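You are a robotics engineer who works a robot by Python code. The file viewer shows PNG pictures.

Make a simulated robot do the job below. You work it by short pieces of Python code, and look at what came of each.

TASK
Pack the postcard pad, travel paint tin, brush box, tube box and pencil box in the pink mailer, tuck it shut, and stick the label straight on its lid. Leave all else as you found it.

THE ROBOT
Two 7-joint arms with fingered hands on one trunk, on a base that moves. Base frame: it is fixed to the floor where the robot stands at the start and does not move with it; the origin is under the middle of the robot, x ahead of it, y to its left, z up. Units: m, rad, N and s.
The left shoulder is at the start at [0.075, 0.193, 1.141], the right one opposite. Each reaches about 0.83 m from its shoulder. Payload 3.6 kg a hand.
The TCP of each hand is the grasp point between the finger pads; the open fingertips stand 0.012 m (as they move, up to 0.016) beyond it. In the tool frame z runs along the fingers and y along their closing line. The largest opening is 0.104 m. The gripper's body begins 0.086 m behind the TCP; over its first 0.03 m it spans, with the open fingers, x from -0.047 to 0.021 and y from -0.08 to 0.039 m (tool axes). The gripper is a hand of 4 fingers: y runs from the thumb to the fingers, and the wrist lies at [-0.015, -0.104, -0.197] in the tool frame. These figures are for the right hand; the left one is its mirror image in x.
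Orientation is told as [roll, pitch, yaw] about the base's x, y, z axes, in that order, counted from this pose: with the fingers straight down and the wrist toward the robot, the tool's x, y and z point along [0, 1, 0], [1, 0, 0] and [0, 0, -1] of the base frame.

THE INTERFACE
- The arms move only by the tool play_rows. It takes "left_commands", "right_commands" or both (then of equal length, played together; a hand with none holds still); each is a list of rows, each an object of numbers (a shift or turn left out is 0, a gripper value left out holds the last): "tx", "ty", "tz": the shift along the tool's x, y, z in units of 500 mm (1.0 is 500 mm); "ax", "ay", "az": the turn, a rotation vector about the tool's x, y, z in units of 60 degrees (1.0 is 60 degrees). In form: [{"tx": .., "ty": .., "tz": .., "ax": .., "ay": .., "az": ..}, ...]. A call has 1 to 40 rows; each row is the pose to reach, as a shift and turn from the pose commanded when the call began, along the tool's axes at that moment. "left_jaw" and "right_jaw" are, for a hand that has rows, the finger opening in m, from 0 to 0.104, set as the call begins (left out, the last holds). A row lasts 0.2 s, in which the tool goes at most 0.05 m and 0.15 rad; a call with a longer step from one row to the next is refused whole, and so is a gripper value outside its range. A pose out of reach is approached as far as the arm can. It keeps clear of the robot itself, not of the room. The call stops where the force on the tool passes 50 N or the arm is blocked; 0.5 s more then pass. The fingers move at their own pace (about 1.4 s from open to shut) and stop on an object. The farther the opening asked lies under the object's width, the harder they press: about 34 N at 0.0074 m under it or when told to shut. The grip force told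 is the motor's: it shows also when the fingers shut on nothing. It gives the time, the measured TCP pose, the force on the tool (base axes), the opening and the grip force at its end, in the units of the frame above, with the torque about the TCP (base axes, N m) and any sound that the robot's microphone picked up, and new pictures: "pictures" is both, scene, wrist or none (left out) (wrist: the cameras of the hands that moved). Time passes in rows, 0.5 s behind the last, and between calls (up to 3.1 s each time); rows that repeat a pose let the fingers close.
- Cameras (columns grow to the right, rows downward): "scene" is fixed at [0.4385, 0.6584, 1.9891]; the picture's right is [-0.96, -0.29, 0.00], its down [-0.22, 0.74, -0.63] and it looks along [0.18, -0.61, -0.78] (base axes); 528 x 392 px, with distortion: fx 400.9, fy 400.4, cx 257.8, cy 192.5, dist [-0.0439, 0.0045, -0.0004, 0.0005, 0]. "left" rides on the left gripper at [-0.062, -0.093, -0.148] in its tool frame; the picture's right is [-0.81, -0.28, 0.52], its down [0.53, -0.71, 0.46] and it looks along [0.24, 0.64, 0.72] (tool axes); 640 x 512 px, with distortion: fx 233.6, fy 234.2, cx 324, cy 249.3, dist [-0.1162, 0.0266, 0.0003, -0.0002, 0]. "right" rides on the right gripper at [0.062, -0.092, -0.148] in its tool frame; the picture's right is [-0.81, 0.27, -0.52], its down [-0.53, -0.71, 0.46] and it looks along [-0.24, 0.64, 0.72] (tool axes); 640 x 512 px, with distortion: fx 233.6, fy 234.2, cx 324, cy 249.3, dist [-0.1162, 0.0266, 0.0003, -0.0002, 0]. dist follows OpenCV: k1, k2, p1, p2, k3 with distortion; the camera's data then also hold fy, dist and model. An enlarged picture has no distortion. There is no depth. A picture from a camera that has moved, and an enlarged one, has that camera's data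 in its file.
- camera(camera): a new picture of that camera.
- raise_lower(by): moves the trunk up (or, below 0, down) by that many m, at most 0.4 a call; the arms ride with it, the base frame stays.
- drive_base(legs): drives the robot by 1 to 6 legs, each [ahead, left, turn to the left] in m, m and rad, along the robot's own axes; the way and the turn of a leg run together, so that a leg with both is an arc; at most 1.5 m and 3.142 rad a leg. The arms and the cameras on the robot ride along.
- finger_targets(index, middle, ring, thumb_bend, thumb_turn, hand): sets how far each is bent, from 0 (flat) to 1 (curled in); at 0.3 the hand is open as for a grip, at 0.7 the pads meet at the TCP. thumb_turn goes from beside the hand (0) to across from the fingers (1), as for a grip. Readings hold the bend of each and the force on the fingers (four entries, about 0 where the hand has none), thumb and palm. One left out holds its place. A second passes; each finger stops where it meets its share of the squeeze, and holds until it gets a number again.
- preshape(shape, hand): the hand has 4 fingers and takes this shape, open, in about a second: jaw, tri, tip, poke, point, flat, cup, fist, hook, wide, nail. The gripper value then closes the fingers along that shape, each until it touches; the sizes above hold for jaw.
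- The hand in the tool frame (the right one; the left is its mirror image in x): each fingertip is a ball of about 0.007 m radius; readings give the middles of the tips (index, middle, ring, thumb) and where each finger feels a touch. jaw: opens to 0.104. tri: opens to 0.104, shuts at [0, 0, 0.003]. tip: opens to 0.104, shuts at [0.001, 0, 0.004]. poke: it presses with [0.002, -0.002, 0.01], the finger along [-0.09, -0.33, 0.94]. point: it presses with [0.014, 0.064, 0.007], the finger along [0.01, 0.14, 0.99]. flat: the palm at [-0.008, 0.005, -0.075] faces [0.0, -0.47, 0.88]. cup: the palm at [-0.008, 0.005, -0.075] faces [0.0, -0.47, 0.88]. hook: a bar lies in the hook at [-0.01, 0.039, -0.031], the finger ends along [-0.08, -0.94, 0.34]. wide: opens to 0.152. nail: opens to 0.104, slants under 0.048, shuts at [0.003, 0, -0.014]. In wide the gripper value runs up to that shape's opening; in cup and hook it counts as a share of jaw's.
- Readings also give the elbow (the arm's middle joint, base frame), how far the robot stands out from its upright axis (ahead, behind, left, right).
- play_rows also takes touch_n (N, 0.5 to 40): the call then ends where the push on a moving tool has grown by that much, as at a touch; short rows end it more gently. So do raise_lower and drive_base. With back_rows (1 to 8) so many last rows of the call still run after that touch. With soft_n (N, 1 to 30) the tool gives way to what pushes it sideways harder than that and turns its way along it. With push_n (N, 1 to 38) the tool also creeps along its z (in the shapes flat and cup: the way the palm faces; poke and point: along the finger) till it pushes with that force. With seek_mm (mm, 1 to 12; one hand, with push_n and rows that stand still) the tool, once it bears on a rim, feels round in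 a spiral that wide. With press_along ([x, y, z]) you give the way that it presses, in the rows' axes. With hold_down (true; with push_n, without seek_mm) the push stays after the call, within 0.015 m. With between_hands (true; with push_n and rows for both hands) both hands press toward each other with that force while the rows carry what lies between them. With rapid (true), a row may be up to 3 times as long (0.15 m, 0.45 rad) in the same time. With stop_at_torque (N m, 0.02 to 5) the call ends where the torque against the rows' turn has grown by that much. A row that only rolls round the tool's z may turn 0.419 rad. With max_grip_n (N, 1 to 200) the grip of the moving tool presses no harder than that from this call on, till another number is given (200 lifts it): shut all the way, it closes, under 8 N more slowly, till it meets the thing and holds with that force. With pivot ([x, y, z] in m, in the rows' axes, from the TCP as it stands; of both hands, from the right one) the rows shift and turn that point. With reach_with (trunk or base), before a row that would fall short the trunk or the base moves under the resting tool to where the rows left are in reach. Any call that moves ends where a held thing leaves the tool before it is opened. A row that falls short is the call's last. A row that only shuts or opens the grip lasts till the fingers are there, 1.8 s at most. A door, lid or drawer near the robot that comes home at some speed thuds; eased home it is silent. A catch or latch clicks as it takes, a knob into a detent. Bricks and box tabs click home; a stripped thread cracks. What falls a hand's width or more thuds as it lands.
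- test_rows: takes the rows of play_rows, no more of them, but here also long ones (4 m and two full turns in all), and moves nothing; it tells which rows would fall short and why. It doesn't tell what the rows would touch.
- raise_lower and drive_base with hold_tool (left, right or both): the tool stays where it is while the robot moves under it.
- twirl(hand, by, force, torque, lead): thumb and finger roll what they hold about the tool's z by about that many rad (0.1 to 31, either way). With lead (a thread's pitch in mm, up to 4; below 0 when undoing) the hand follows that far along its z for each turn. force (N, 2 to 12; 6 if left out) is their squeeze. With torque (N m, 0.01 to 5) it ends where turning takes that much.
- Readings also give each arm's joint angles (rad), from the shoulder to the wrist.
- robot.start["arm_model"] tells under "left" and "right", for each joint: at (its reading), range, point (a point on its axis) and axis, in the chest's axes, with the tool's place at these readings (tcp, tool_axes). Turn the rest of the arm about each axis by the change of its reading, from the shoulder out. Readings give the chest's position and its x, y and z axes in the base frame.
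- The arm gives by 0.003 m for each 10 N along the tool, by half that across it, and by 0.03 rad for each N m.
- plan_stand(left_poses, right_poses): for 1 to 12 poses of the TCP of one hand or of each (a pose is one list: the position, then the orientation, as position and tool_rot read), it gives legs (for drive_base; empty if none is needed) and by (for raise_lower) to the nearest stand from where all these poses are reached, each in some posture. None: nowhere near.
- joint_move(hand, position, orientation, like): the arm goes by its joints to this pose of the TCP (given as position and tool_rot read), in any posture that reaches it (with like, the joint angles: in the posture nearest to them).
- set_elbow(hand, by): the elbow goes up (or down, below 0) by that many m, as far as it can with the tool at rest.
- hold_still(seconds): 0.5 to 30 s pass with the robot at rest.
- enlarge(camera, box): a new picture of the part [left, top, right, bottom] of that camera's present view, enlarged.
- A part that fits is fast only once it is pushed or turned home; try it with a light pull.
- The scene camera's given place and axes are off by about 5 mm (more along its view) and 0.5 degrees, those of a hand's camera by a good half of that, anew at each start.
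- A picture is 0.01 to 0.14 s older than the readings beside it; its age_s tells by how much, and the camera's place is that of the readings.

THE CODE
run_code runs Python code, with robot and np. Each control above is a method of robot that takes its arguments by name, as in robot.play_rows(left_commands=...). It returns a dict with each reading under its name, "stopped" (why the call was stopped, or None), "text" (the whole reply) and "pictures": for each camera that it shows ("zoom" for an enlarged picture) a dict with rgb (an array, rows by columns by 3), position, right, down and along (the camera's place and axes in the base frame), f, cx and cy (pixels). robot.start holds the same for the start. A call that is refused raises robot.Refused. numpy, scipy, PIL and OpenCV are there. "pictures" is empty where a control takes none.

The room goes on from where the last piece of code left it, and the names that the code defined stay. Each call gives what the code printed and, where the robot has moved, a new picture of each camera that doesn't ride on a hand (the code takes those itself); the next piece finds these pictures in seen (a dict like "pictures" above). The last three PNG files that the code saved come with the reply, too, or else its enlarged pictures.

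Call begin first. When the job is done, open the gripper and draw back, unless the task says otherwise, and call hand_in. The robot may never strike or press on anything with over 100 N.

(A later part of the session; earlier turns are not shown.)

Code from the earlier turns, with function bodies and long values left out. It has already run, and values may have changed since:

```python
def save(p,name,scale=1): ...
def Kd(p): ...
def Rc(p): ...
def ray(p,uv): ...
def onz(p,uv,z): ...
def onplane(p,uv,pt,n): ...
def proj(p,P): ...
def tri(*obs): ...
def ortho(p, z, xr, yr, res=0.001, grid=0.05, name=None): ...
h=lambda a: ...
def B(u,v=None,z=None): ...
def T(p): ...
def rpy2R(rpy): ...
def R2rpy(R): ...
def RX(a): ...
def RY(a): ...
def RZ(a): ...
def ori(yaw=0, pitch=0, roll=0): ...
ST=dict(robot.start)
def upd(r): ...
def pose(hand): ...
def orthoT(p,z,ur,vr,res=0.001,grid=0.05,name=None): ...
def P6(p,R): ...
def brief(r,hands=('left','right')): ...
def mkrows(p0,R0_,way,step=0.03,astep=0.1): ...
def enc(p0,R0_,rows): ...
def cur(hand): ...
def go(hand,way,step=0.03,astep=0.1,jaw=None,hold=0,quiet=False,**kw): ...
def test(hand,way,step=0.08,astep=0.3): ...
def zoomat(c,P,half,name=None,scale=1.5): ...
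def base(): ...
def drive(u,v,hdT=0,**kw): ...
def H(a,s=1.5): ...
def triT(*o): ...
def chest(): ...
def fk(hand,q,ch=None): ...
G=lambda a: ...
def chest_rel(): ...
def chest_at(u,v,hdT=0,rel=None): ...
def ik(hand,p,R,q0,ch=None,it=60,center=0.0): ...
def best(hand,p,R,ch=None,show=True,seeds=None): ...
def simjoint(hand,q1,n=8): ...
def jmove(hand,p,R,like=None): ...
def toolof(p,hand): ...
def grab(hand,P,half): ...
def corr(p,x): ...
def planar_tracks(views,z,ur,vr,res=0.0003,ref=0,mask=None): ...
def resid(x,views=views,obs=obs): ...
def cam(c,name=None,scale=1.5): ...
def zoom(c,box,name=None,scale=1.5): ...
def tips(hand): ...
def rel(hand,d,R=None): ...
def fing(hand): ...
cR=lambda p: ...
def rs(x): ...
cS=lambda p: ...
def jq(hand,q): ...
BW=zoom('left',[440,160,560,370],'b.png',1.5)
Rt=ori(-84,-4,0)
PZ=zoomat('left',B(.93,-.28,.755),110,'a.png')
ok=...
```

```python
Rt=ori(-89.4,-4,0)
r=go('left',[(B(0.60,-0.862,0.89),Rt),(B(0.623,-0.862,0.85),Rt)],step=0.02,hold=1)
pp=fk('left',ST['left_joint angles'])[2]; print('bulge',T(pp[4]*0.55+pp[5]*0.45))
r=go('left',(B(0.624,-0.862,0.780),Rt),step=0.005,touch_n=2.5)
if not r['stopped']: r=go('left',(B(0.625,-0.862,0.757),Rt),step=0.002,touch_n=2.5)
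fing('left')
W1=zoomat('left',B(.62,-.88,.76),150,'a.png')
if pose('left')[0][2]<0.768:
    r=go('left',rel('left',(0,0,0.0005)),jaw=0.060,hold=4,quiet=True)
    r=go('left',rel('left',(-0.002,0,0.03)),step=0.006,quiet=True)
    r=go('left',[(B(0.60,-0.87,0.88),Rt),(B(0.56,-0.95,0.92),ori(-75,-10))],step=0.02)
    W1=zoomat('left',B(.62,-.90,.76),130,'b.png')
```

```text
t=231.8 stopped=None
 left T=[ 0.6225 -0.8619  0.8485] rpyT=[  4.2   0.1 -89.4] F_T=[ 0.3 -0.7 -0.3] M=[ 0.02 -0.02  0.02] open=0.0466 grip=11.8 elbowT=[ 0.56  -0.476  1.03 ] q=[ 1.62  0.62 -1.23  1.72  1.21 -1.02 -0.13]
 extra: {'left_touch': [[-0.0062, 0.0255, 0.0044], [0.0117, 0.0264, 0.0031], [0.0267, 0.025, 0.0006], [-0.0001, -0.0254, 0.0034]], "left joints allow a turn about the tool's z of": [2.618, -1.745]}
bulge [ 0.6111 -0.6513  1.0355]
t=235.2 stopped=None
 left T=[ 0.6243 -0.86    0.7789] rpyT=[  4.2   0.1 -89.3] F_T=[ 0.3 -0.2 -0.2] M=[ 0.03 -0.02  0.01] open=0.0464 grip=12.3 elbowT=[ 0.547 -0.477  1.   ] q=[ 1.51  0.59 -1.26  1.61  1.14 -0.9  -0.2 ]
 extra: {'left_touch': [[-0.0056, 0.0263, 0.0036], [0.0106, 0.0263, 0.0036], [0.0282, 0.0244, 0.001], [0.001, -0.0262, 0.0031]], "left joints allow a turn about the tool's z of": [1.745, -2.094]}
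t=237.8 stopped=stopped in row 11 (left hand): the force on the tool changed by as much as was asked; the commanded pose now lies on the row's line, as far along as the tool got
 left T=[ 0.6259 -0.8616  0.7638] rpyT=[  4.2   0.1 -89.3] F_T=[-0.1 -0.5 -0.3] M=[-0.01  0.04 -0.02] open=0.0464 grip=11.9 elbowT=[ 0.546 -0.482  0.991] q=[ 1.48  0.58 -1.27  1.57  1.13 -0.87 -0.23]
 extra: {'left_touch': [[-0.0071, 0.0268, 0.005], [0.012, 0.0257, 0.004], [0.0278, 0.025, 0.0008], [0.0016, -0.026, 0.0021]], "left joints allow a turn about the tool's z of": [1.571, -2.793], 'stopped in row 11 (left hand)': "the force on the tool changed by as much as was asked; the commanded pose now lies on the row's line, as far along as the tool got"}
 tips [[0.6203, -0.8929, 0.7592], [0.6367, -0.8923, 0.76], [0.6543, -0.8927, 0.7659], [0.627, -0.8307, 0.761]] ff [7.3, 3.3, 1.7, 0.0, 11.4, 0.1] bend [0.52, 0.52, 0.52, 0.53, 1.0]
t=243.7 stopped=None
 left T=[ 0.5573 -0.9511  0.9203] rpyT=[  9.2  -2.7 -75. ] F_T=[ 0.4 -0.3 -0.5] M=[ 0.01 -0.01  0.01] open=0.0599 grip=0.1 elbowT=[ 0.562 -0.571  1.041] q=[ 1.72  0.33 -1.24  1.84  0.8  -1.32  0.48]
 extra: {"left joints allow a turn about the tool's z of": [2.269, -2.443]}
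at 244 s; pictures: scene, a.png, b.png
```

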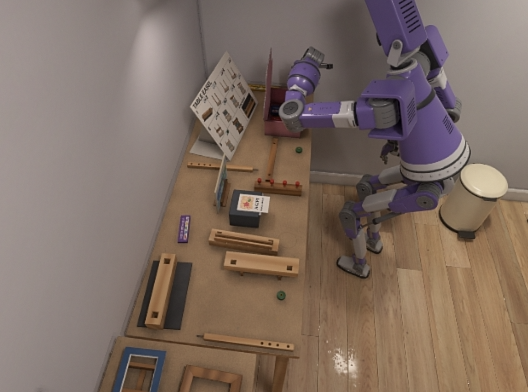

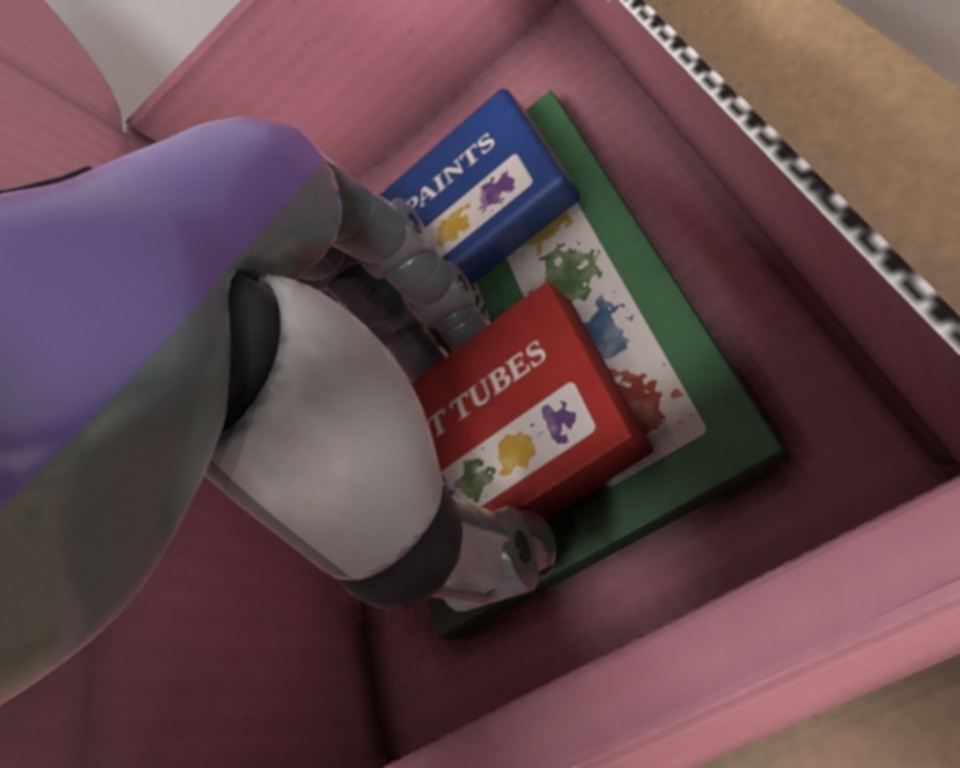

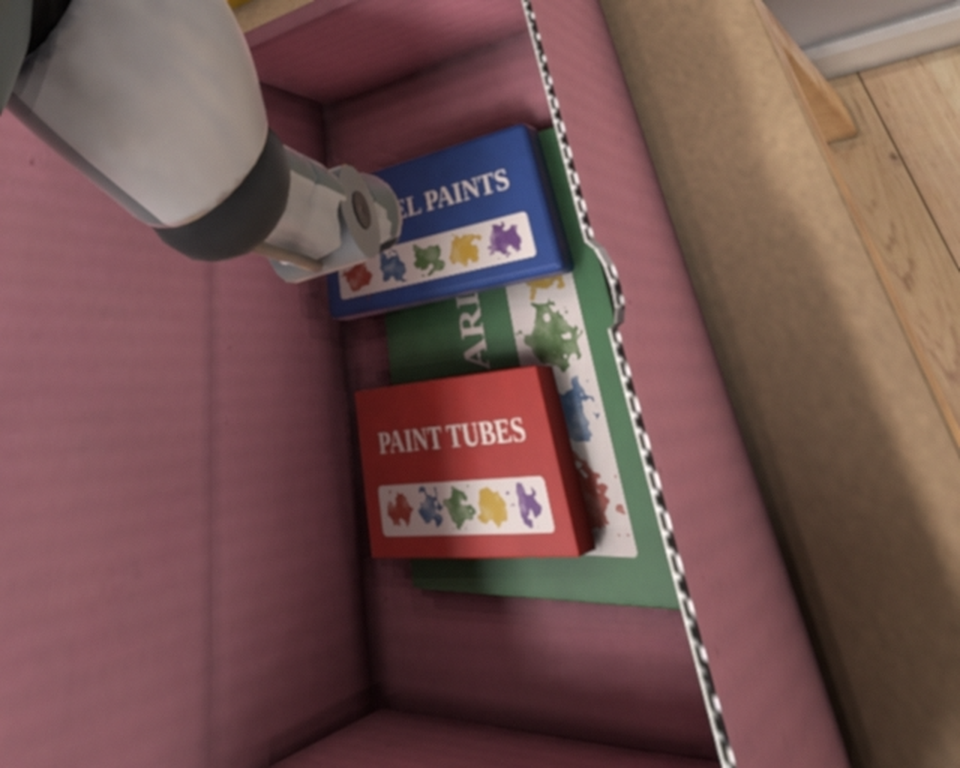

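```python
r=go('left',(B(0.53,-0.98,0.93),ori(-90,-15)),quiet=True)
r=drive(0.17,-0.72,-45,hold_tool='left')
Rb=ori(-90.6,-22,0)
way=[(B(0.58,-1.105,0.90),Rb),(B(0.62,-1.118,0.83),Rb)]
test('left',way)
r=go('left',way,jaw=0.046,step=0.015,hold=1); fing('left'); base()
W1=cam('left','a.png')
zs=zoom('scene',[225,30,345,140],'b.png',1.6)
```

```text
t=249.9 stopped=None
 left T=[ 0.5277 -0.9802  0.9305] rpyT=[ 14.8  -0.1 -90.1] F_T=[ 0.3 -1.2 -0.5] M=[-0.   -0.02  0.03] open=0.0599 grip=0.0 elbowT=[ 0.656 -0.649  1.056] q=[ 1.68  0.8  -1.2   2.39  0.83 -1.46  0.6 ]
 right T=[-0.0455 -0.9915  0.4593] rpyT=[-16.4  38.6 -44. ] F_T=[0.  0.8 0.3] M=[ 0.   -0.03  0.01] open=0.1030 grip=0.1 elbowT=[-0.105 -0.849  0.901] q=[-0.2   0.3  -0.    1.5   0.   -0.8   0.01]
base T [ 0.1635 -0.7173] headingT -44.9 stands out [0.503, 0.266, 0.469, 0.376] chestT [ 0.2079 -0.7604  1.1536] tilt 24.1 travel [-0.376, 0.16]
4 rows: every row is in reach
left fingertips at the last pose, as now bent (base frame): [[0.802, -1.034, 0.824], [0.818, -1.032, 0.83], [0.832, -1.03, 0.84], [0.795, -0.96, 0.827]]
t=253.7 stopped=None
 left T=[ 0.6216 -1.1133  0.8312] rpyT=[ 22.2  -0.6 -90.5] F_T=[-1.1 11.5  2.9] M=[-0.62 -0.04 -0.15] open=0.0446 grip=0.0 elbowT=[ 0.63  -0.73   1.021] q=[ 1.61  0.51 -1.33  1.68  0.59 -1.1   0.32]
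 extra: {'left_touch': [None, [0.0102, 0.0597, -0.0343], None, None], "left joints allow a turn about the tool's z of": [1.745, -2.618]}
 tips [[0.617, -1.144, 0.8259], [0.6327, -1.1407, 0.8342], [0.6476, -1.1451, 0.8415], [0.623, -1.0822, 0.8279]] ff [0.0, 11.8, 0.1, 0.0, 0.0, 0.1] bend [0.52, 0.55, 0.52, 0.53, 1.0]
base T [ 0.1635 -0.7172] headingT -44.9 stands out [0.658, 0.266, 0.391, 0.375] chestT [ 0.2073 -0.7595  1.1544] tilt 24.0 travel [-0.376, 0.16]
at 254 s; pictures: scene, a.png, b.png
```

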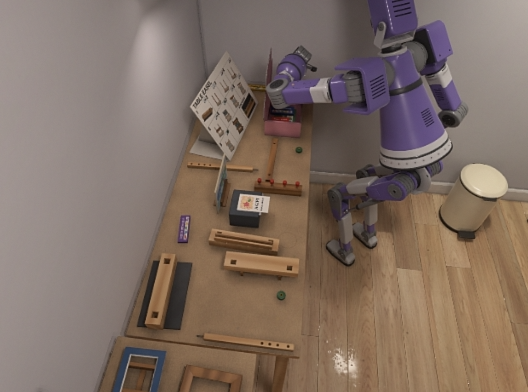

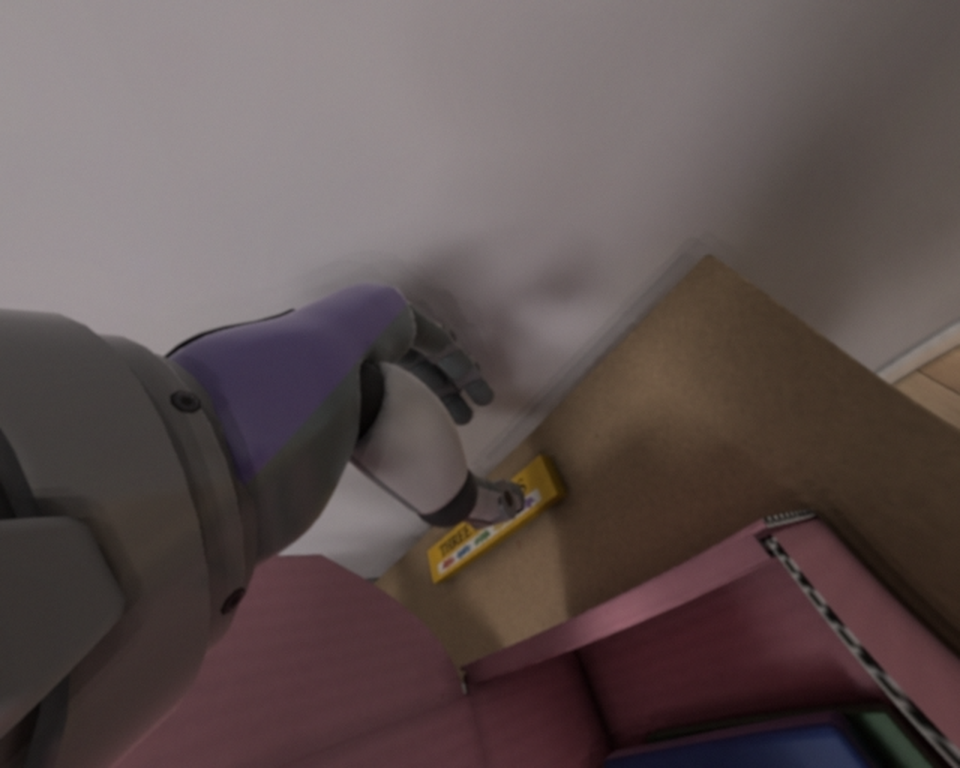

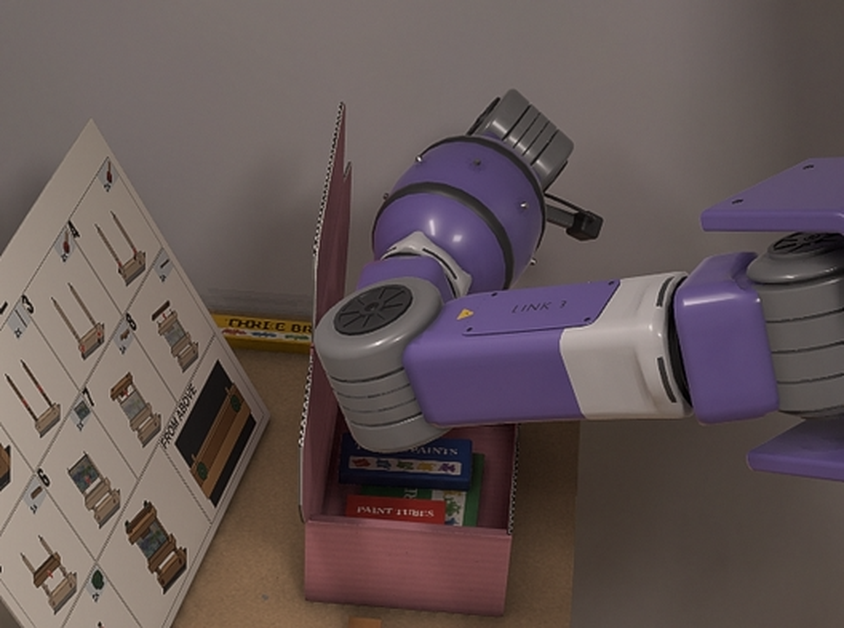

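```python
r=go('left',[(B(0.61,-1.095,0.84),Rb),(B(0.57,-1.07,0.90),Rb)],step=0.015)
r=drive(0.125,-0.735,-45,hold_tool='left')
r=upd(robot.preshape(shape='tip',hand='left'))
r=go('left',rel('left',(0,0,0)),jaw=0.044,hold=5,quiet=True)
print(ST['left_fingertips'],ST['left_bend'])
W1=cam('left','a.png')
zs=zoom('scene',[225,30,345,140],'b.png',1.6)
```

```text
t=255.8 stopped=None
 left T=[ 0.5702 -1.0694  0.8997] rpyT=[ 22.1   0.2 -90.3] F_T=[0.2 0.5 0.3] M=[0.02 0.02 0.01] open=0.0463 grip=0.0 elbowT=[ 0.643 -0.714  1.04 ] q=[ 1.69  0.59 -1.28  2.03  0.66 -1.38  0.44]
 extra: {"left joints allow a turn about the tool's z of": [3.491, -1.047]}
t=257.4 stopped=None
 left T=[ 0.5713 -1.0706  0.8998] rpyT=[ 22.2   0.2 -90.4] F_T=[ 0.6 -0.3 -0.5] M=[-0.02  0.01  0.  ] open=0.0463 grip=0.0 elbowT=[ 0.617 -0.697  1.05 ] q=[ 1.69  0.7  -1.27  2.01  0.72 -1.29  0.37]
 right T=[-0.0836 -1.0084  0.4592] rpyT=[-16.5  38.6 -44.1] F_T=[ 0.4  0.5 -0.6] M=[-0.01  0.   -0.01] open=0.1030 grip=0.0 elbowT=[-0.145 -0.869  0.899] q=[-0.2   0.3  -0.    1.49  0.   -0.8   0.01]
base T [ 0.1278 -0.7385] headingT -45.2 stands out [0.605, 0.265, 0.441, 0.376] chestT [ 0.1697 -0.7776  1.1536] tilt 24.0 travel [-0.377, 0.159]
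[[0.0003, 0.0296, 0.004], [0.0086, -0.0043, -0.0467], [0.0253, -0.0073, -0.0553], [0.0005, -0.0298, 0.0026]] [0.53, 0.93, 0.95, 0.54, 1.0]
at 261 s; pictures: scene, a.png, b.png
```

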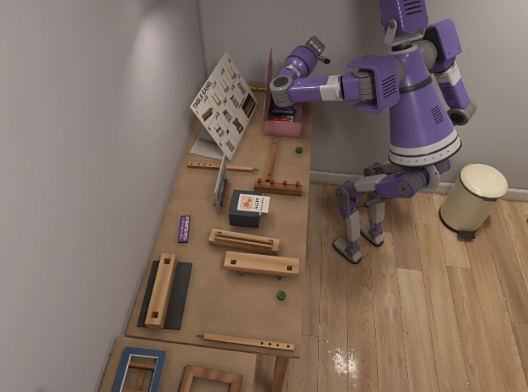

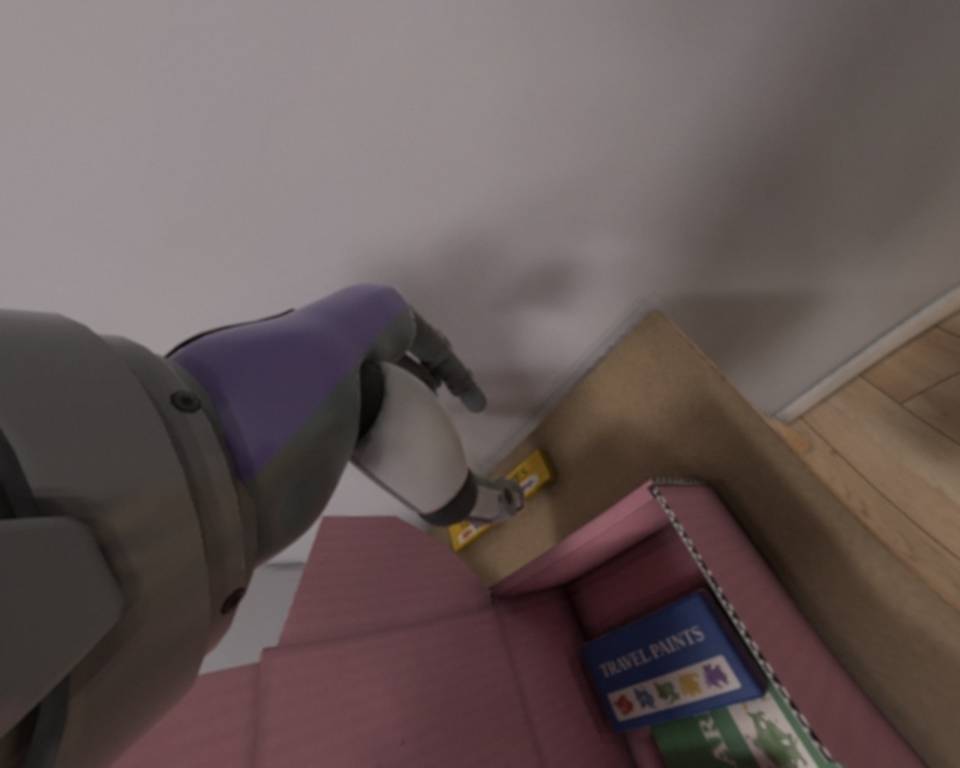

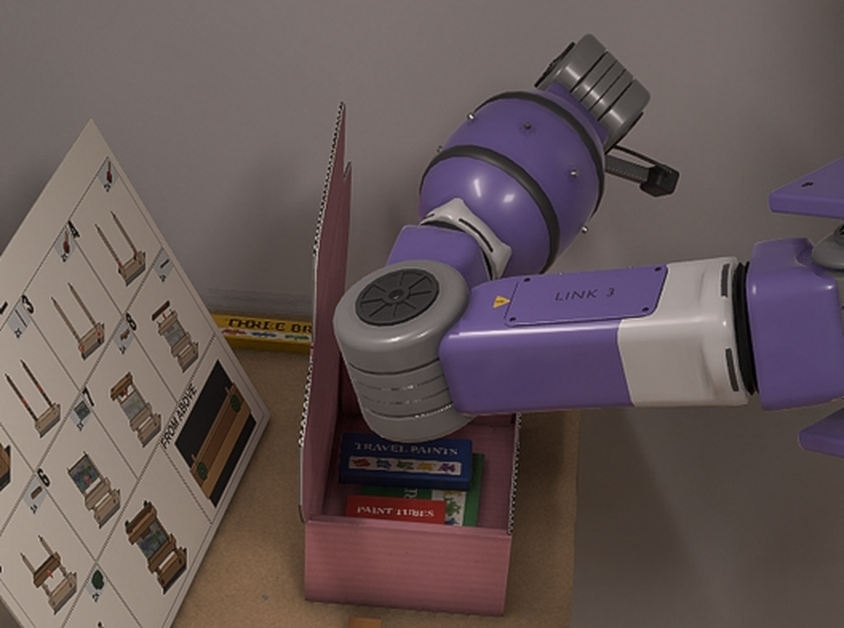

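```python
Rb=ori(-90.6,-22,-3)
r=go('left',[(B(0.60,-1.10,0.86),Rb),(B(0.635,-1.105,0.80),Rb)],step=0.012,hold=1)
r=go('left',(B(0.635,-1.125,0.80),Rb),step=0.002,touch_n=1.5); fing('left')
W1=cam('left','a.png')
```

```text
t=263.5 stopped=None
 left T=[ 0.6354 -1.1057  0.7989] rpyT=[ 21.9  -2.7 -90.3] F_T=[1.3 0.8 0.4] M=[-0.01  0.01  0.05] open=0.0430 grip=0.1 elbowT=[ 0.599 -0.704  1.007] q=[ 1.54  0.63 -1.3   1.63  0.6  -0.91  0.23]
 extra: {"left joints allow a turn about the tool's z of": [1.92, -2.793]}
t=265.9 stopped=None
 left T=[ 0.6347 -1.1245  0.8003] rpyT=[ 21.9  -2.7 -90.3] F_T=[-0.6 -1.5  0.4] M=[ 0.04 -0.01  0.01] open=0.0430 grip=0.0 elbowT=[ 0.593 -0.724  1.013] q=[ 1.57  0.58 -1.32  1.56  0.62 -0.89  0.22]
 extra: {"left joints allow a turn about the tool's z of": [1.571, -2.618]}
 tips [[0.6363, -1.1543, 0.7981], [0.6253, -1.118, 0.8466], [0.6376, -1.1144, 0.8606], [0.6363, -1.0949, 0.7967]] ff [0.0, 0.0, 0.1, 0.0, 0.0, 0.1] bend [0.53, 0.93, 0.95, 0.54, 1.0]
at 266 s; pictures: scene, a.png
```

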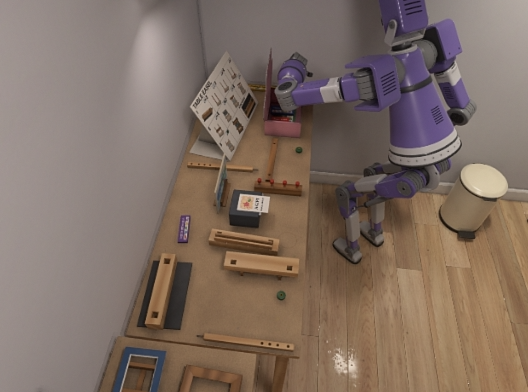

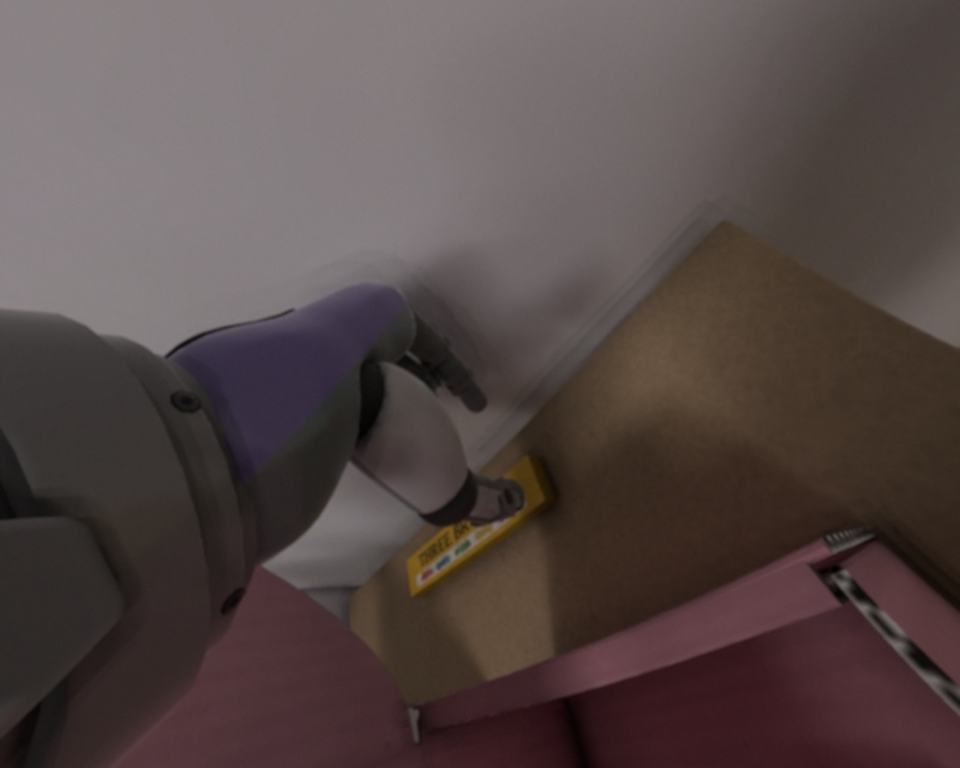

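```python
Rb=ori(-90.6,-22,-2)
r=go('left',[(B(0.662,-1.1205,0.775),Rb),(B(0.666,-1.1205,0.765),Rb)],step=0.004,touch_n=2)
if not r['stopped']:
    r=go('left',(B(0.667,-1.1205,0.745),Rb),step=0.002,touch_n=2.5); fing('left')
W1=zoomat('left',B(.68,-1.12,.75),80,'a.png')
zs=zoom('scene',[225,30,345,140],'b.png',1.6)
```

```text
t=269.0 stopped=None
 left T=[ 0.667  -1.1216  0.7646] rpyT=[ 21.9  -1.7 -90.5] F_T=[ 0.3 -0.2  0.3] M=[0.   0.02 0.02] open=0.0430 grip=0.1 elbowT=[ 0.589 -0.729  1.002] q=[ 1.55  0.56 -1.34  1.39  0.67 -0.77  0.12]
 extra: {"left joints allow a turn about the tool's z of": [1.222, -2.269]}
  off target by 0.0081
t=271.2 stopped=stopped in row 8 (left hand): the force on the tool changed by as much as was asked; the commanded pose now lies on the row's line, as far along as the tool got
 left T=[ 0.6657 -1.12    0.753 ] rpyT=[ 21.9  -1.5 -90.5] F_T=[-0.  -0.6  0.6] M=[0.01 0.03 0.01] open=0.0437 grip=0.0 elbowT=[ 0.586 -0.728  0.998] q=[ 1.53  0.55 -1.34  1.36  0.66 -0.75  0.12]
 extra: {'left_touch': [None, None, None, [-0.003, -0.0339, 0.0122]], "left joints allow a turn about the tool's z of": [1.222, -2.269], 'stopped in row 8 (left hand)': "the force on the tool changed by as much as was asked; the commanded pose now lies on the row's line, as far along as the tool got"}
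 tips [[0.6672, -1.1497, 0.7502], [0.6563, -1.1143, 0.7994], [0.6687, -1.1111, 0.8135], [0.6674, -1.0903, 0.75]] ff [0.0, 0.0, 0.0, 0.0, 0.5, 0.0] bend [0.53, 0.93, 0.95, 0.53, 1.0]
at 271 s; pictures: scene, a.png, b.png
```

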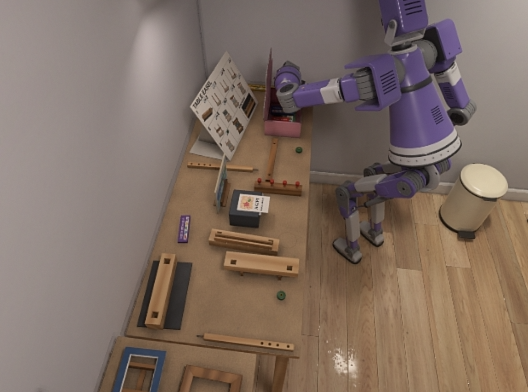

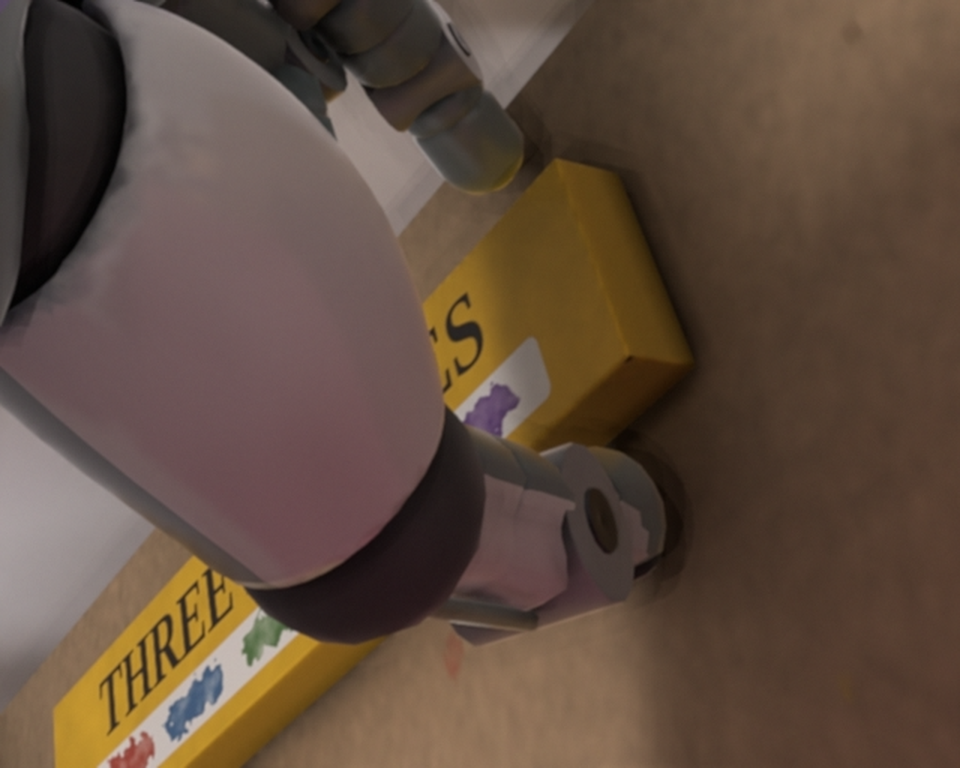

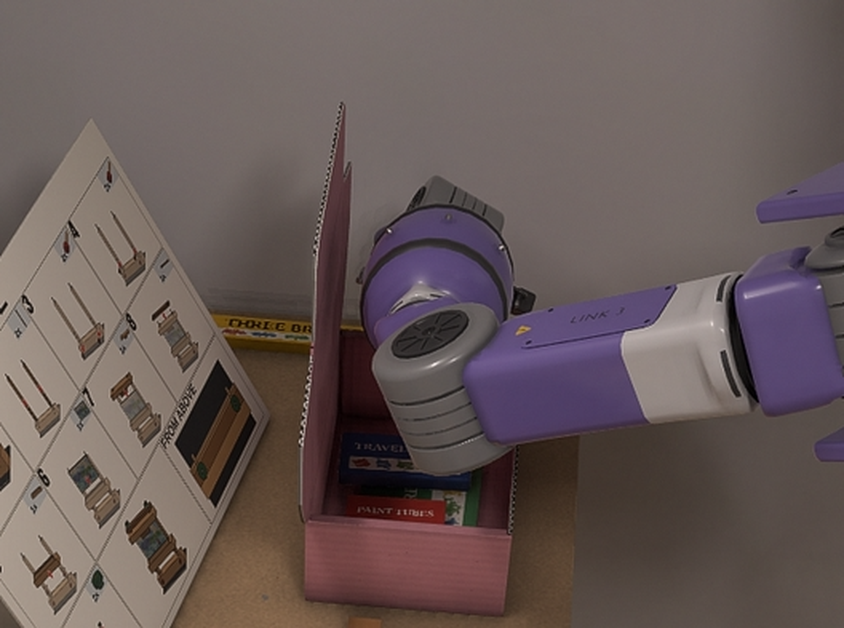

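```python
r=go('left',rel('left',(0,0,0.0005)),jaw=0.018,hold=6,max_grip_n=10); fing('left')
z=T(cur('left')[0])[2]+0.0012
r=go('left',[(B(0.66,-1.119,z),Rb),(B(0.60,-1.102,z),Rb),(B(0.56,-1.10,z),Rb)],step=0.005,touch_n=4); fing('left')
W1=zoomat('left',B(.60,-1.10,.75),120,'a.png')
zs=zoom('scene',[225,30,345,140],'b.png',1.6)
```

```text
t=273.2 stopped=None
 left T=[ 0.6658 -1.1201  0.7529] rpyT=[ 21.9  -1.7 -90.5] F_T=[ 0.3 -1.1  0.6] M=[-0.02 -0.02 -0.01] open=0.0267 grip=8.5 elbowT=[ 0.586 -0.728  0.998] q=[ 1.53  0.55 -1.34  1.37  0.66 -0.75  0.12]
 extra: {'left_mean force': [0.02, -0.08, 0.39], 'left_touch': [[-0.0002, 0.0169, 0.0038], None, None, [0.0003, -0.0156, 0.0035]], 'right_mean force': [0.03, -0.09, 0.23], "left joints allow a turn about the tool's z of": [1.222, -2.269]}
 tips [[0.6669, -1.1405, 0.7494], [0.653, -1.1157, 0.81], [0.6648, -1.1133, 0.8221], [0.6671, -1.0985, 0.7494]] ff [7.8, 0.0, 0.1, 0.1, 8.1, 0.1] bend [0.59, 1.0, 1.0, 0.6, 1.0]
t=278.4 stopped=None
 left T=[ 0.56   -1.1002  0.7557] rpyT=[ 21.9  -1.7 -90.5] F_T=[0.4 0.7 0.4] M=[-0.03 -0.    0.02] open=0.0267 grip=8.5 elbowT=[ 0.571 -0.71   0.969] q=[ 1.39  0.56 -1.31  1.73  0.37 -1.02  0.39]
 extra: {'left_touch': [[0.0003, 0.0162, 0.0041], None, None, [-0.0002, -0.0156, 0.0029]], "left joints allow a turn about the tool's z of": [2.618, -3.142]}
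 tips [[0.5612, -1.1206, 0.7522], [0.5472, -1.0958, 0.8128], [0.559, -1.0934, 0.8249], [0.5614, -1.0786, 0.7522]] ff [7.7, 0.1, 0.1, 0.1, 7.8, 0.1] bend [0.59, 1.0, 1.0, 0.6, 1.0]
at 278 s; pictures: scene, a.png, b.png
```

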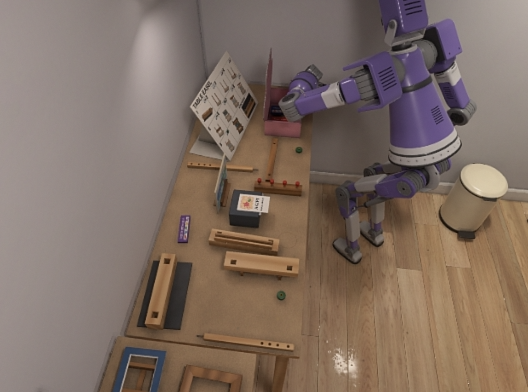

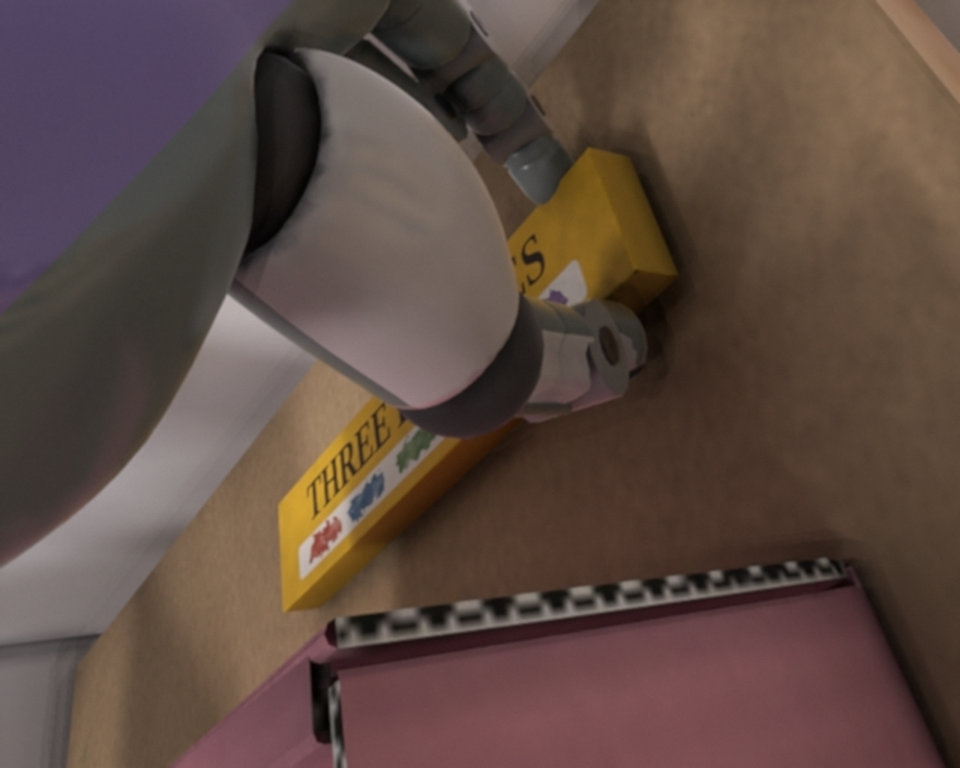

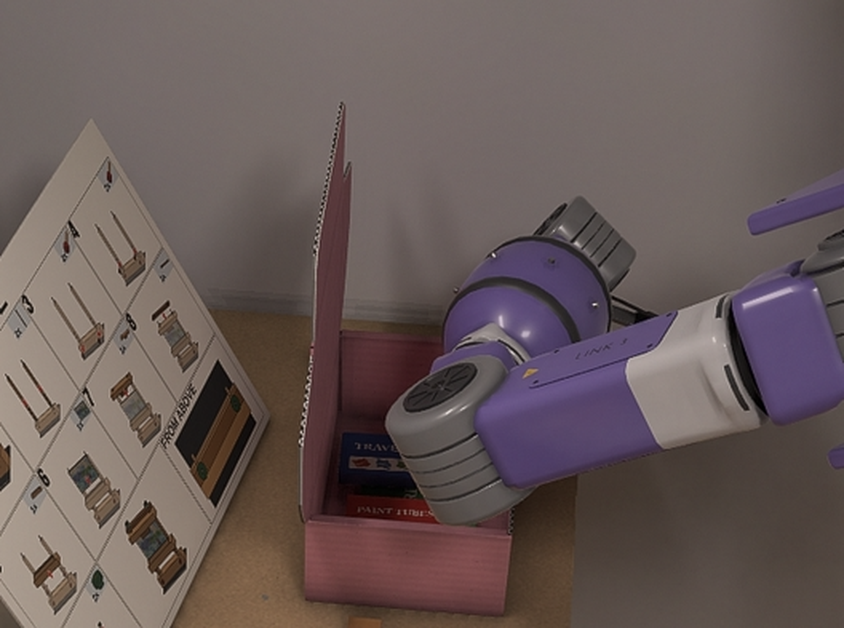

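```python
r=go('left',[(B(0.475,-1.10,z),Rb)],step=0.005,touch_n=4); fing('left')
r=go('left',rel('left',(0,0,-0.001)),jaw=0.048,hold=5,quiet=True)
r=go('left',[rel('left',(0,0,0.03)),(B(0.50,-1.08,0.85),ori(-90,-5))],step=0.01,hold=1)
W1=zoomat('left',B(.54,-1.10,.75),120,'a.png')
orthoT(W1,0.753,(0.42,0.70),(-1.2,-1.0),0.0004,0.02,'b.png');
```

```text
t=282.2 stopped=None
 left T=[ 0.4753 -1.1008  0.7549] rpyT=[ 21.9  -1.7 -90.5] F_T=[ 0.6 -0.1  0.2] M=[-0.03  0.01  0.  ] open=0.0267 grip=8.3 elbowT=[ 0.545 -0.733  0.947] q=[ 1.32  0.44 -1.35  1.86  0.22 -1.22  0.52]
 extra: {'left_touch': [[-0.0001, 0.0173, 0.0042], None, None, [-0.0014, -0.0156, 0.0031]], "left joints allow a turn about the tool's z of": [3.491, -2.094]}
 tips [[0.4765, -1.1212, 0.7514], [0.4625, -1.0965, 0.812], [0.4743, -1.094, 0.8241], [0.475, -1.0799, 0.751]] ff [8.0, 0.0, 0.1, 0.1, 8.0, 0.1] bend [0.59, 1.0, 1.0, 0.6, 1.0]
t=287.2 stopped=None
 left T=[ 0.5005 -1.0813  0.8533] rpyT=[  5.3  -0.4 -89.8] F_T=[-0.9 -0.3 -0.2] M=[ 0.01 -0.01  0.  ] open=0.0460 grip=0.1 elbowT=[ 0.587 -0.71   0.994] q=[ 1.47  0.6  -1.13  1.97  0.78 -1.24  0.41]
 extra: {"left joints allow a turn about the tool's z of": [3.316, -1.222]}
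at 287 s; pictures: scene, a.png, b.png
```

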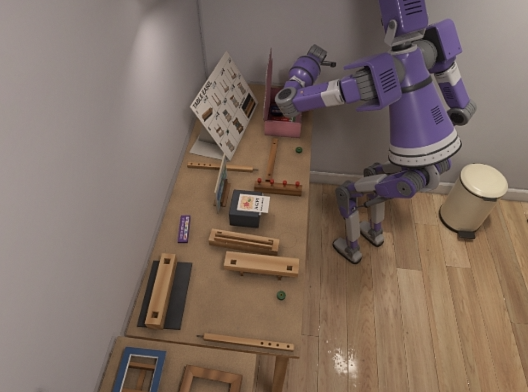

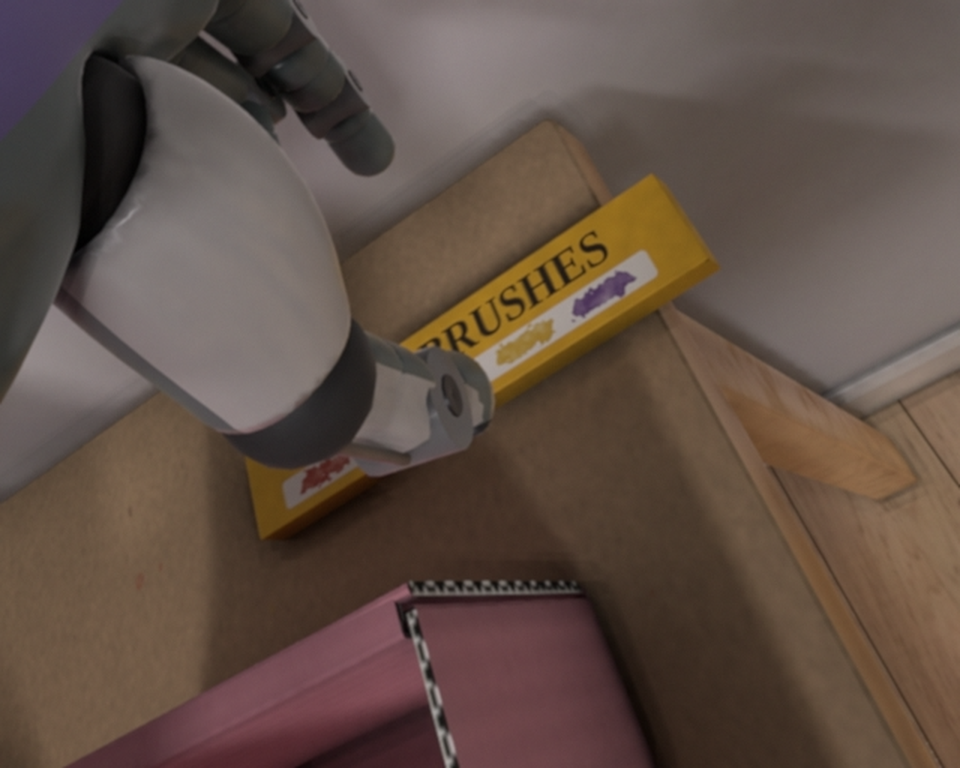

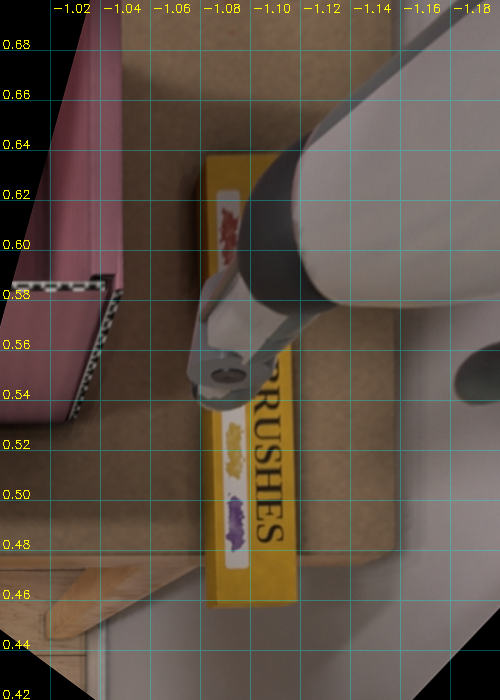

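```python
r=upd(robot.preshape(shape='jaw',hand='left'))
r=go('left',rel('left',(0,0,0)),jaw=0.044,hold=6,quiet=True)
Rb=ori(-88.8,-2,0)
r=go('left',(B(0.544,-1.098,0.85),Rb),step=0.01,quiet=True)
r=go('left',(B(0.544,-1.1005,0.77),Rb),step=0.005,touch_n=2.5)
if not r['stopped']:
    r=go('left',(B(0.544,-1.1005,0.746),Rb),step=0.002,touch_n=2.5); fing('left')
    if pose('left')[0][2]<0.756:
        r=go('left',rel('left',(0,0,0.0003)),jaw=0.018,hold=6,max_grip_n=10,quiet=True); fing('left')
        r=go('left',rel('left',(0,0,0.02)),step=0.004,hold=3); fing('left')
W1=zoomat('left',B(.55,-1.10,.77),130,'a.png')
```

```text
t=296.2 stopped=None
 left T=[ 0.5444 -1.099   0.7702] rpyT=[  2.2  -0.1 -88.7] F_T=[ 0.   0.1 -0.5] M=[0.   0.   0.03] open=0.0448 grip=0.0 elbowT=[ 0.577 -0.705  0.976] q=[ 1.39  0.57 -1.16  1.66  0.82 -0.98  0.24]
 extra: {"left joints allow a turn about the tool's z of": [1.745, -2.443]}
t=298.9 stopped=stopped in row 11 (left hand): the force on the tool changed by as much as was asked; the commanded pose now lies on the row's line, as far along as the tool got
 left T=[ 0.5449 -1.1023  0.7517] rpyT=[  2.1  -0.3 -88.8] F_T=[0.8 0.5 1.3] M=[-0.04  0.03 -0.01] open=0.0441 grip=0.2 elbowT=[ 0.571 -0.709  0.968] q=[ 1.37  0.56 -1.17  1.61  0.8  -0.94  0.22]
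 extra: {'left_touch': [[-0.0098, 0.0301, 0.0119], None, None, None], "left joints allow a turn about the tool's z of": [1.571, -2.793], 'stopped in row 11 (left hand)': "the force on the tool changed by as much as was asked; the commanded pose now lies on the row's line, as far along as the tool got"}
 tips [[0.5396, -1.1312, 0.7479], [0.5563, -1.1309, 0.7483], [0.5731, -1.132, 0.7522], [0.5443, -1.0722, 0.7486]] ff [1.4, 0.0, 0.0, 0.2, 0.0, 0.0] bend [0.53, 0.53, 0.52, 0.52, 1.0]
 tips [[0.5399, -1.1222, 0.7471], [0.5571, -1.1223, 0.7492], [0.5734, -1.1207, 0.7526], [0.5431, -1.0808, 0.7484]] ff [6.6, 1.8, 1.8, 0.0, 9.7, 0.0] bend [0.6, 0.6, 0.61, 0.59, 1.0]
t=302.6 stopped=None
 left T=[ 0.5444 -1.103   0.771 ] rpyT=[  2.1  -0.3 -88.8] F_T=[ 0.4 -0.4  0.5] M=[0.   0.01 0.  ] open=0.0278 grip=10.3 elbowT=[ 0.578 -0.708  0.973] q=[ 1.39  0.56 -1.16  1.66  0.82 -0.98  0.23]
 extra: {'left_mean force': [0.03, 0.15, -0.04], 'left_touch': [[-0.0062, 0.015, 0.0042], [0.0112, 0.0151, 0.0022], [0.0284, 0.0146, 0.0009], [0.0003, -0.0169, 0.002]], 'right_mean force': [-0.26, -0.01, -0.19], "left joints allow a turn about the tool's z of": [1.745, -2.443]}
 tips [[0.5394, -1.1228, 0.7665], [0.5565, -1.123, 0.7686], [0.5729, -1.1213, 0.772], [0.545, -1.0809, 0.7683]] ff [5.4, 2.0, 2.1, 0.0, 9.4, 0.0] bend [0.6, 0.6, 0.61, 0.58, 1.0]
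at 303 s; pictures: scene, a.png
```

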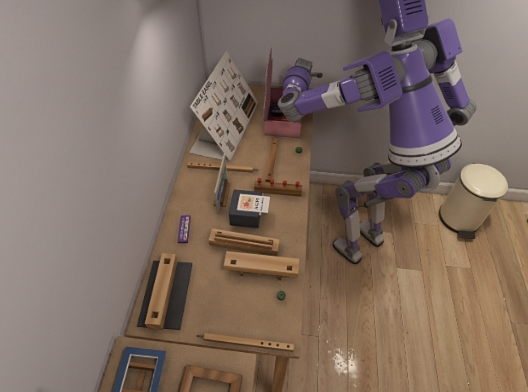

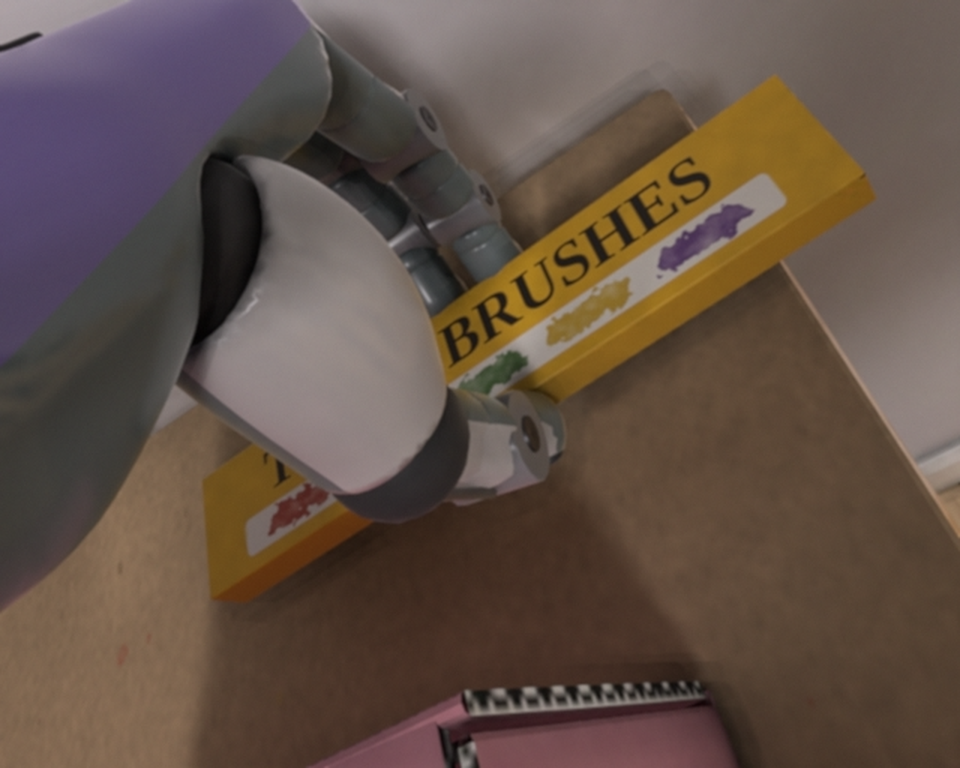

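```python
r=go('left',[(B(0.544,-1.10,0.87),Rb),(B(0.55,-1.0,0.875),ori(-70,-2))],step=0.02)
for st in [(0.128,-0.738,-45),(0.05,-0.72,-30),(0.03,-0.74,-15),(0.0,-0.74,-30),(0.05,-0.76,-25)]:
    print(st)
    for P,R in [((0.625,-0.906,0.78),ori(0,0,2)),((0.60,-0.906,0.87),ori(0,0,2))]:
        q,e,m,pp=best('left',B(P),R,chest_at(*st),seeds=[ST['left_joint angles']])
```

```text
t=305.3 stopped=None
 left T=[ 0.5491 -0.9982  0.8737] rpyT=[  2.   -0.7 -69.8] F_T=[-0.5  0.3 -1.2] M=[-0.02 -0.01  0.  ] open=0.0278 grip=9.5 elbowT=[ 0.598 -0.624  1.009] q=[ 1.38  0.87 -1.    2.21  0.74 -1.33  0.72]
 extra: {'left_touch': [[-0.0061, 0.0144, 0.0047], [0.011, 0.0149, 0.0032], [0.0282, 0.015, 0.0011], [0.0005, -0.0173, 0.0029]], "left joints allow a turn about the tool's z of": [3.665, -0.873]}
(0.128, -0.738, -45)
  err 0.000 margin 0.24 q=[ 1.4   0.87 -1.32  2.06  0.45 -1.76  1.88] elbowT=[ 0.598 -0.62   1.009] wristT=[ 0.521 -0.898  0.978]
  err 0.000 margin 0.20 q=[ 1.99  0.89 -1.74  2.25  0.84 -1.8   2.12] elbowT=[ 0.63  -0.646  1.117] wristT=[ 0.496 -0.898  1.068]
(0.05, -0.72, -30)
  err 0.000 margin 0.43 q=[ 1.49  0.46 -1.25  1.56  0.4  -1.58  1.5 ] elbowT=[ 0.481 -0.611  0.989] wristT=[ 0.521 -0.898  0.978]
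  err 0.000 margin 0.37 q=[ 1.92  0.54 -1.6   1.76  0.78 -1.64  1.75] elbowT=[ 0.52  -0.611  1.096] wristT=[ 0.496 -0.898  1.068]
(0.03, -0.74, -15)
  err 0.000 margin 0.54 q=[ 1.55  0.14 -1.29  1.25  0.37 -1.44  1.33] elbowT=[ 0.419 -0.627  0.992] wristT=[ 0.521 -0.898  0.978]
  err 0.000 margin 0.44 q=[ 1.87  0.22 -1.52  1.49  0.71 -1.56  1.52] elbowT=[ 0.455 -0.611  1.078] wristT=[ 0.496 -0.898  1.068]
(0.0, -0.74, -30)
  err 0.000 margin 0.54 q=[ 1.49  0.49 -1.17  1.43  0.4  -1.47  1.37] elbowT=[ 0.433 -0.622  0.991] wristT=[ 0.521 -0.898  0.978]
  err 0.000 margin 0.42 q=[ 1.84  0.6  -1.46  1.66  0.71 -1.58  1.56] elbowT=[ 0.467 -0.61   1.079] wristT=[ 0.496 -0.898  1.068]
(0.05, -0.76, -25)
  err 0.000 margin 0.45 q=[ 1.48  0.47 -1.26  1.6   0.39 -1.56  1.46] elbowT=[ 0.469 -0.613  0.986] wristT=[ 0.521 -0.898  0.978]
  err 0.000 margin 0.38 q=[ 1.91  0.54 -1.59  1.81  0.76 -1.63  1.7 ] elbowT=[ 0.508 -0.61   1.093] wristT=[ 0.496 -0.898  1.068]
at 305 s; pictures: scene
```

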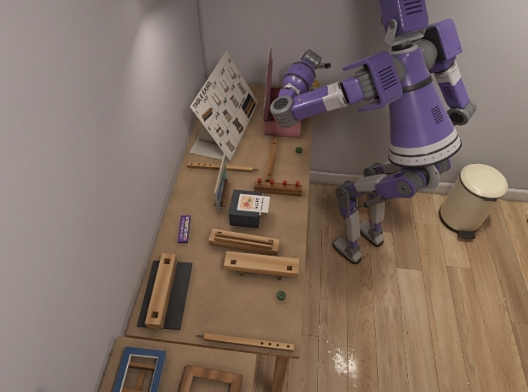

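```python
r=drive(0.03,-0.73,-25,hold_tool='left')
Rb2=RZ(89.4)@Rb
r=go('left',[(B(0.56,-0.92,0.875),RZ(70)@Rb),(B(0.60,-0.9075,0.865),Rb2),(B(0.624,-0.9075,0.845),Rb2)],step=0.02,hold=1); fing('left')
W1=zoomat('left',B(.62,-.90,.80),170,'a.png')
zs=zoom('scene',[245,70,335,145],'b.png',1.6)
```

```text
t=310.9 stopped=None
 left T=[ 0.5511 -0.9962  0.875 ] rpyT=[  1.8  -0.6 -69.3] F_T=[ 1.   0.3 -0.6] M=[ 0.04  0.01 -0.03] open=0.0277 grip=9.9 elbowT=[ 0.462 -0.614  1.015] q=[ 1.61  0.38 -1.11  1.57  0.92 -1.18  0.25]
 right T=[-0.0714 -1.059   0.4602] rpyT=[-16.4  38.6 -23.2] F_T=[ 0.2  0.2 -0.1] M=[ 0.    0.   -0.01] open=0.1030 grip=0.0 elbowT=[-0.175 -0.95   0.902] q=[-0.2   0.3  -0.    1.49  0.   -0.8   0.01]
 extra: {'left_touch': [[-0.0064, 0.0149, 0.0047], [0.0114, 0.0148, 0.0026], [0.0272, 0.0135, 0.001], [0.0012, -0.0175, 0.0029]]}
base T [ 0.0317 -0.7278] headingT -24.5 stands out [0.646, 0.265, 0.357, 0.376] chestT [ 0.0837 -0.7516  1.1535] tilt 28.8 travel [-0.378, 0.159]
t=314.4 stopped=None
 left T=[ 0.6235 -0.9078  0.8444] rpyT=[1.8 0.1 0.6] F_T=[ 0.2  0.6 -0.6] M=[-0.01 -0.02  0.  ] open=0.0276 grip=9.5 elbowT=[ 0.447 -0.624  0.992] q=[ 1.52  0.33 -1.07  1.53  0.36 -1.7   1.3 ]
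 extra: {'left_touch': [[-0.0056, 0.0152, 0.0038], [0.0106, 0.0139, 0.0025], [0.0275, 0.0132, 0.0013], [-0.0002, -0.0166, 0.0019]], "left joints allow a turn about the tool's z of": [2.269, -1.222]}
 tips [[0.6432, -0.9131, 0.8398], [0.6435, -0.8959, 0.8418], [0.6426, -0.8811, 0.8454], [0.6018, -0.9079, 0.8412]] ff [5.8, 2.1, 0.8, 0.0, 8.7, 0.1] bend [0.6, 0.61, 0.61, 0.59, 1.0]
at 314 s; pictures: scene, a.png, b.png
```

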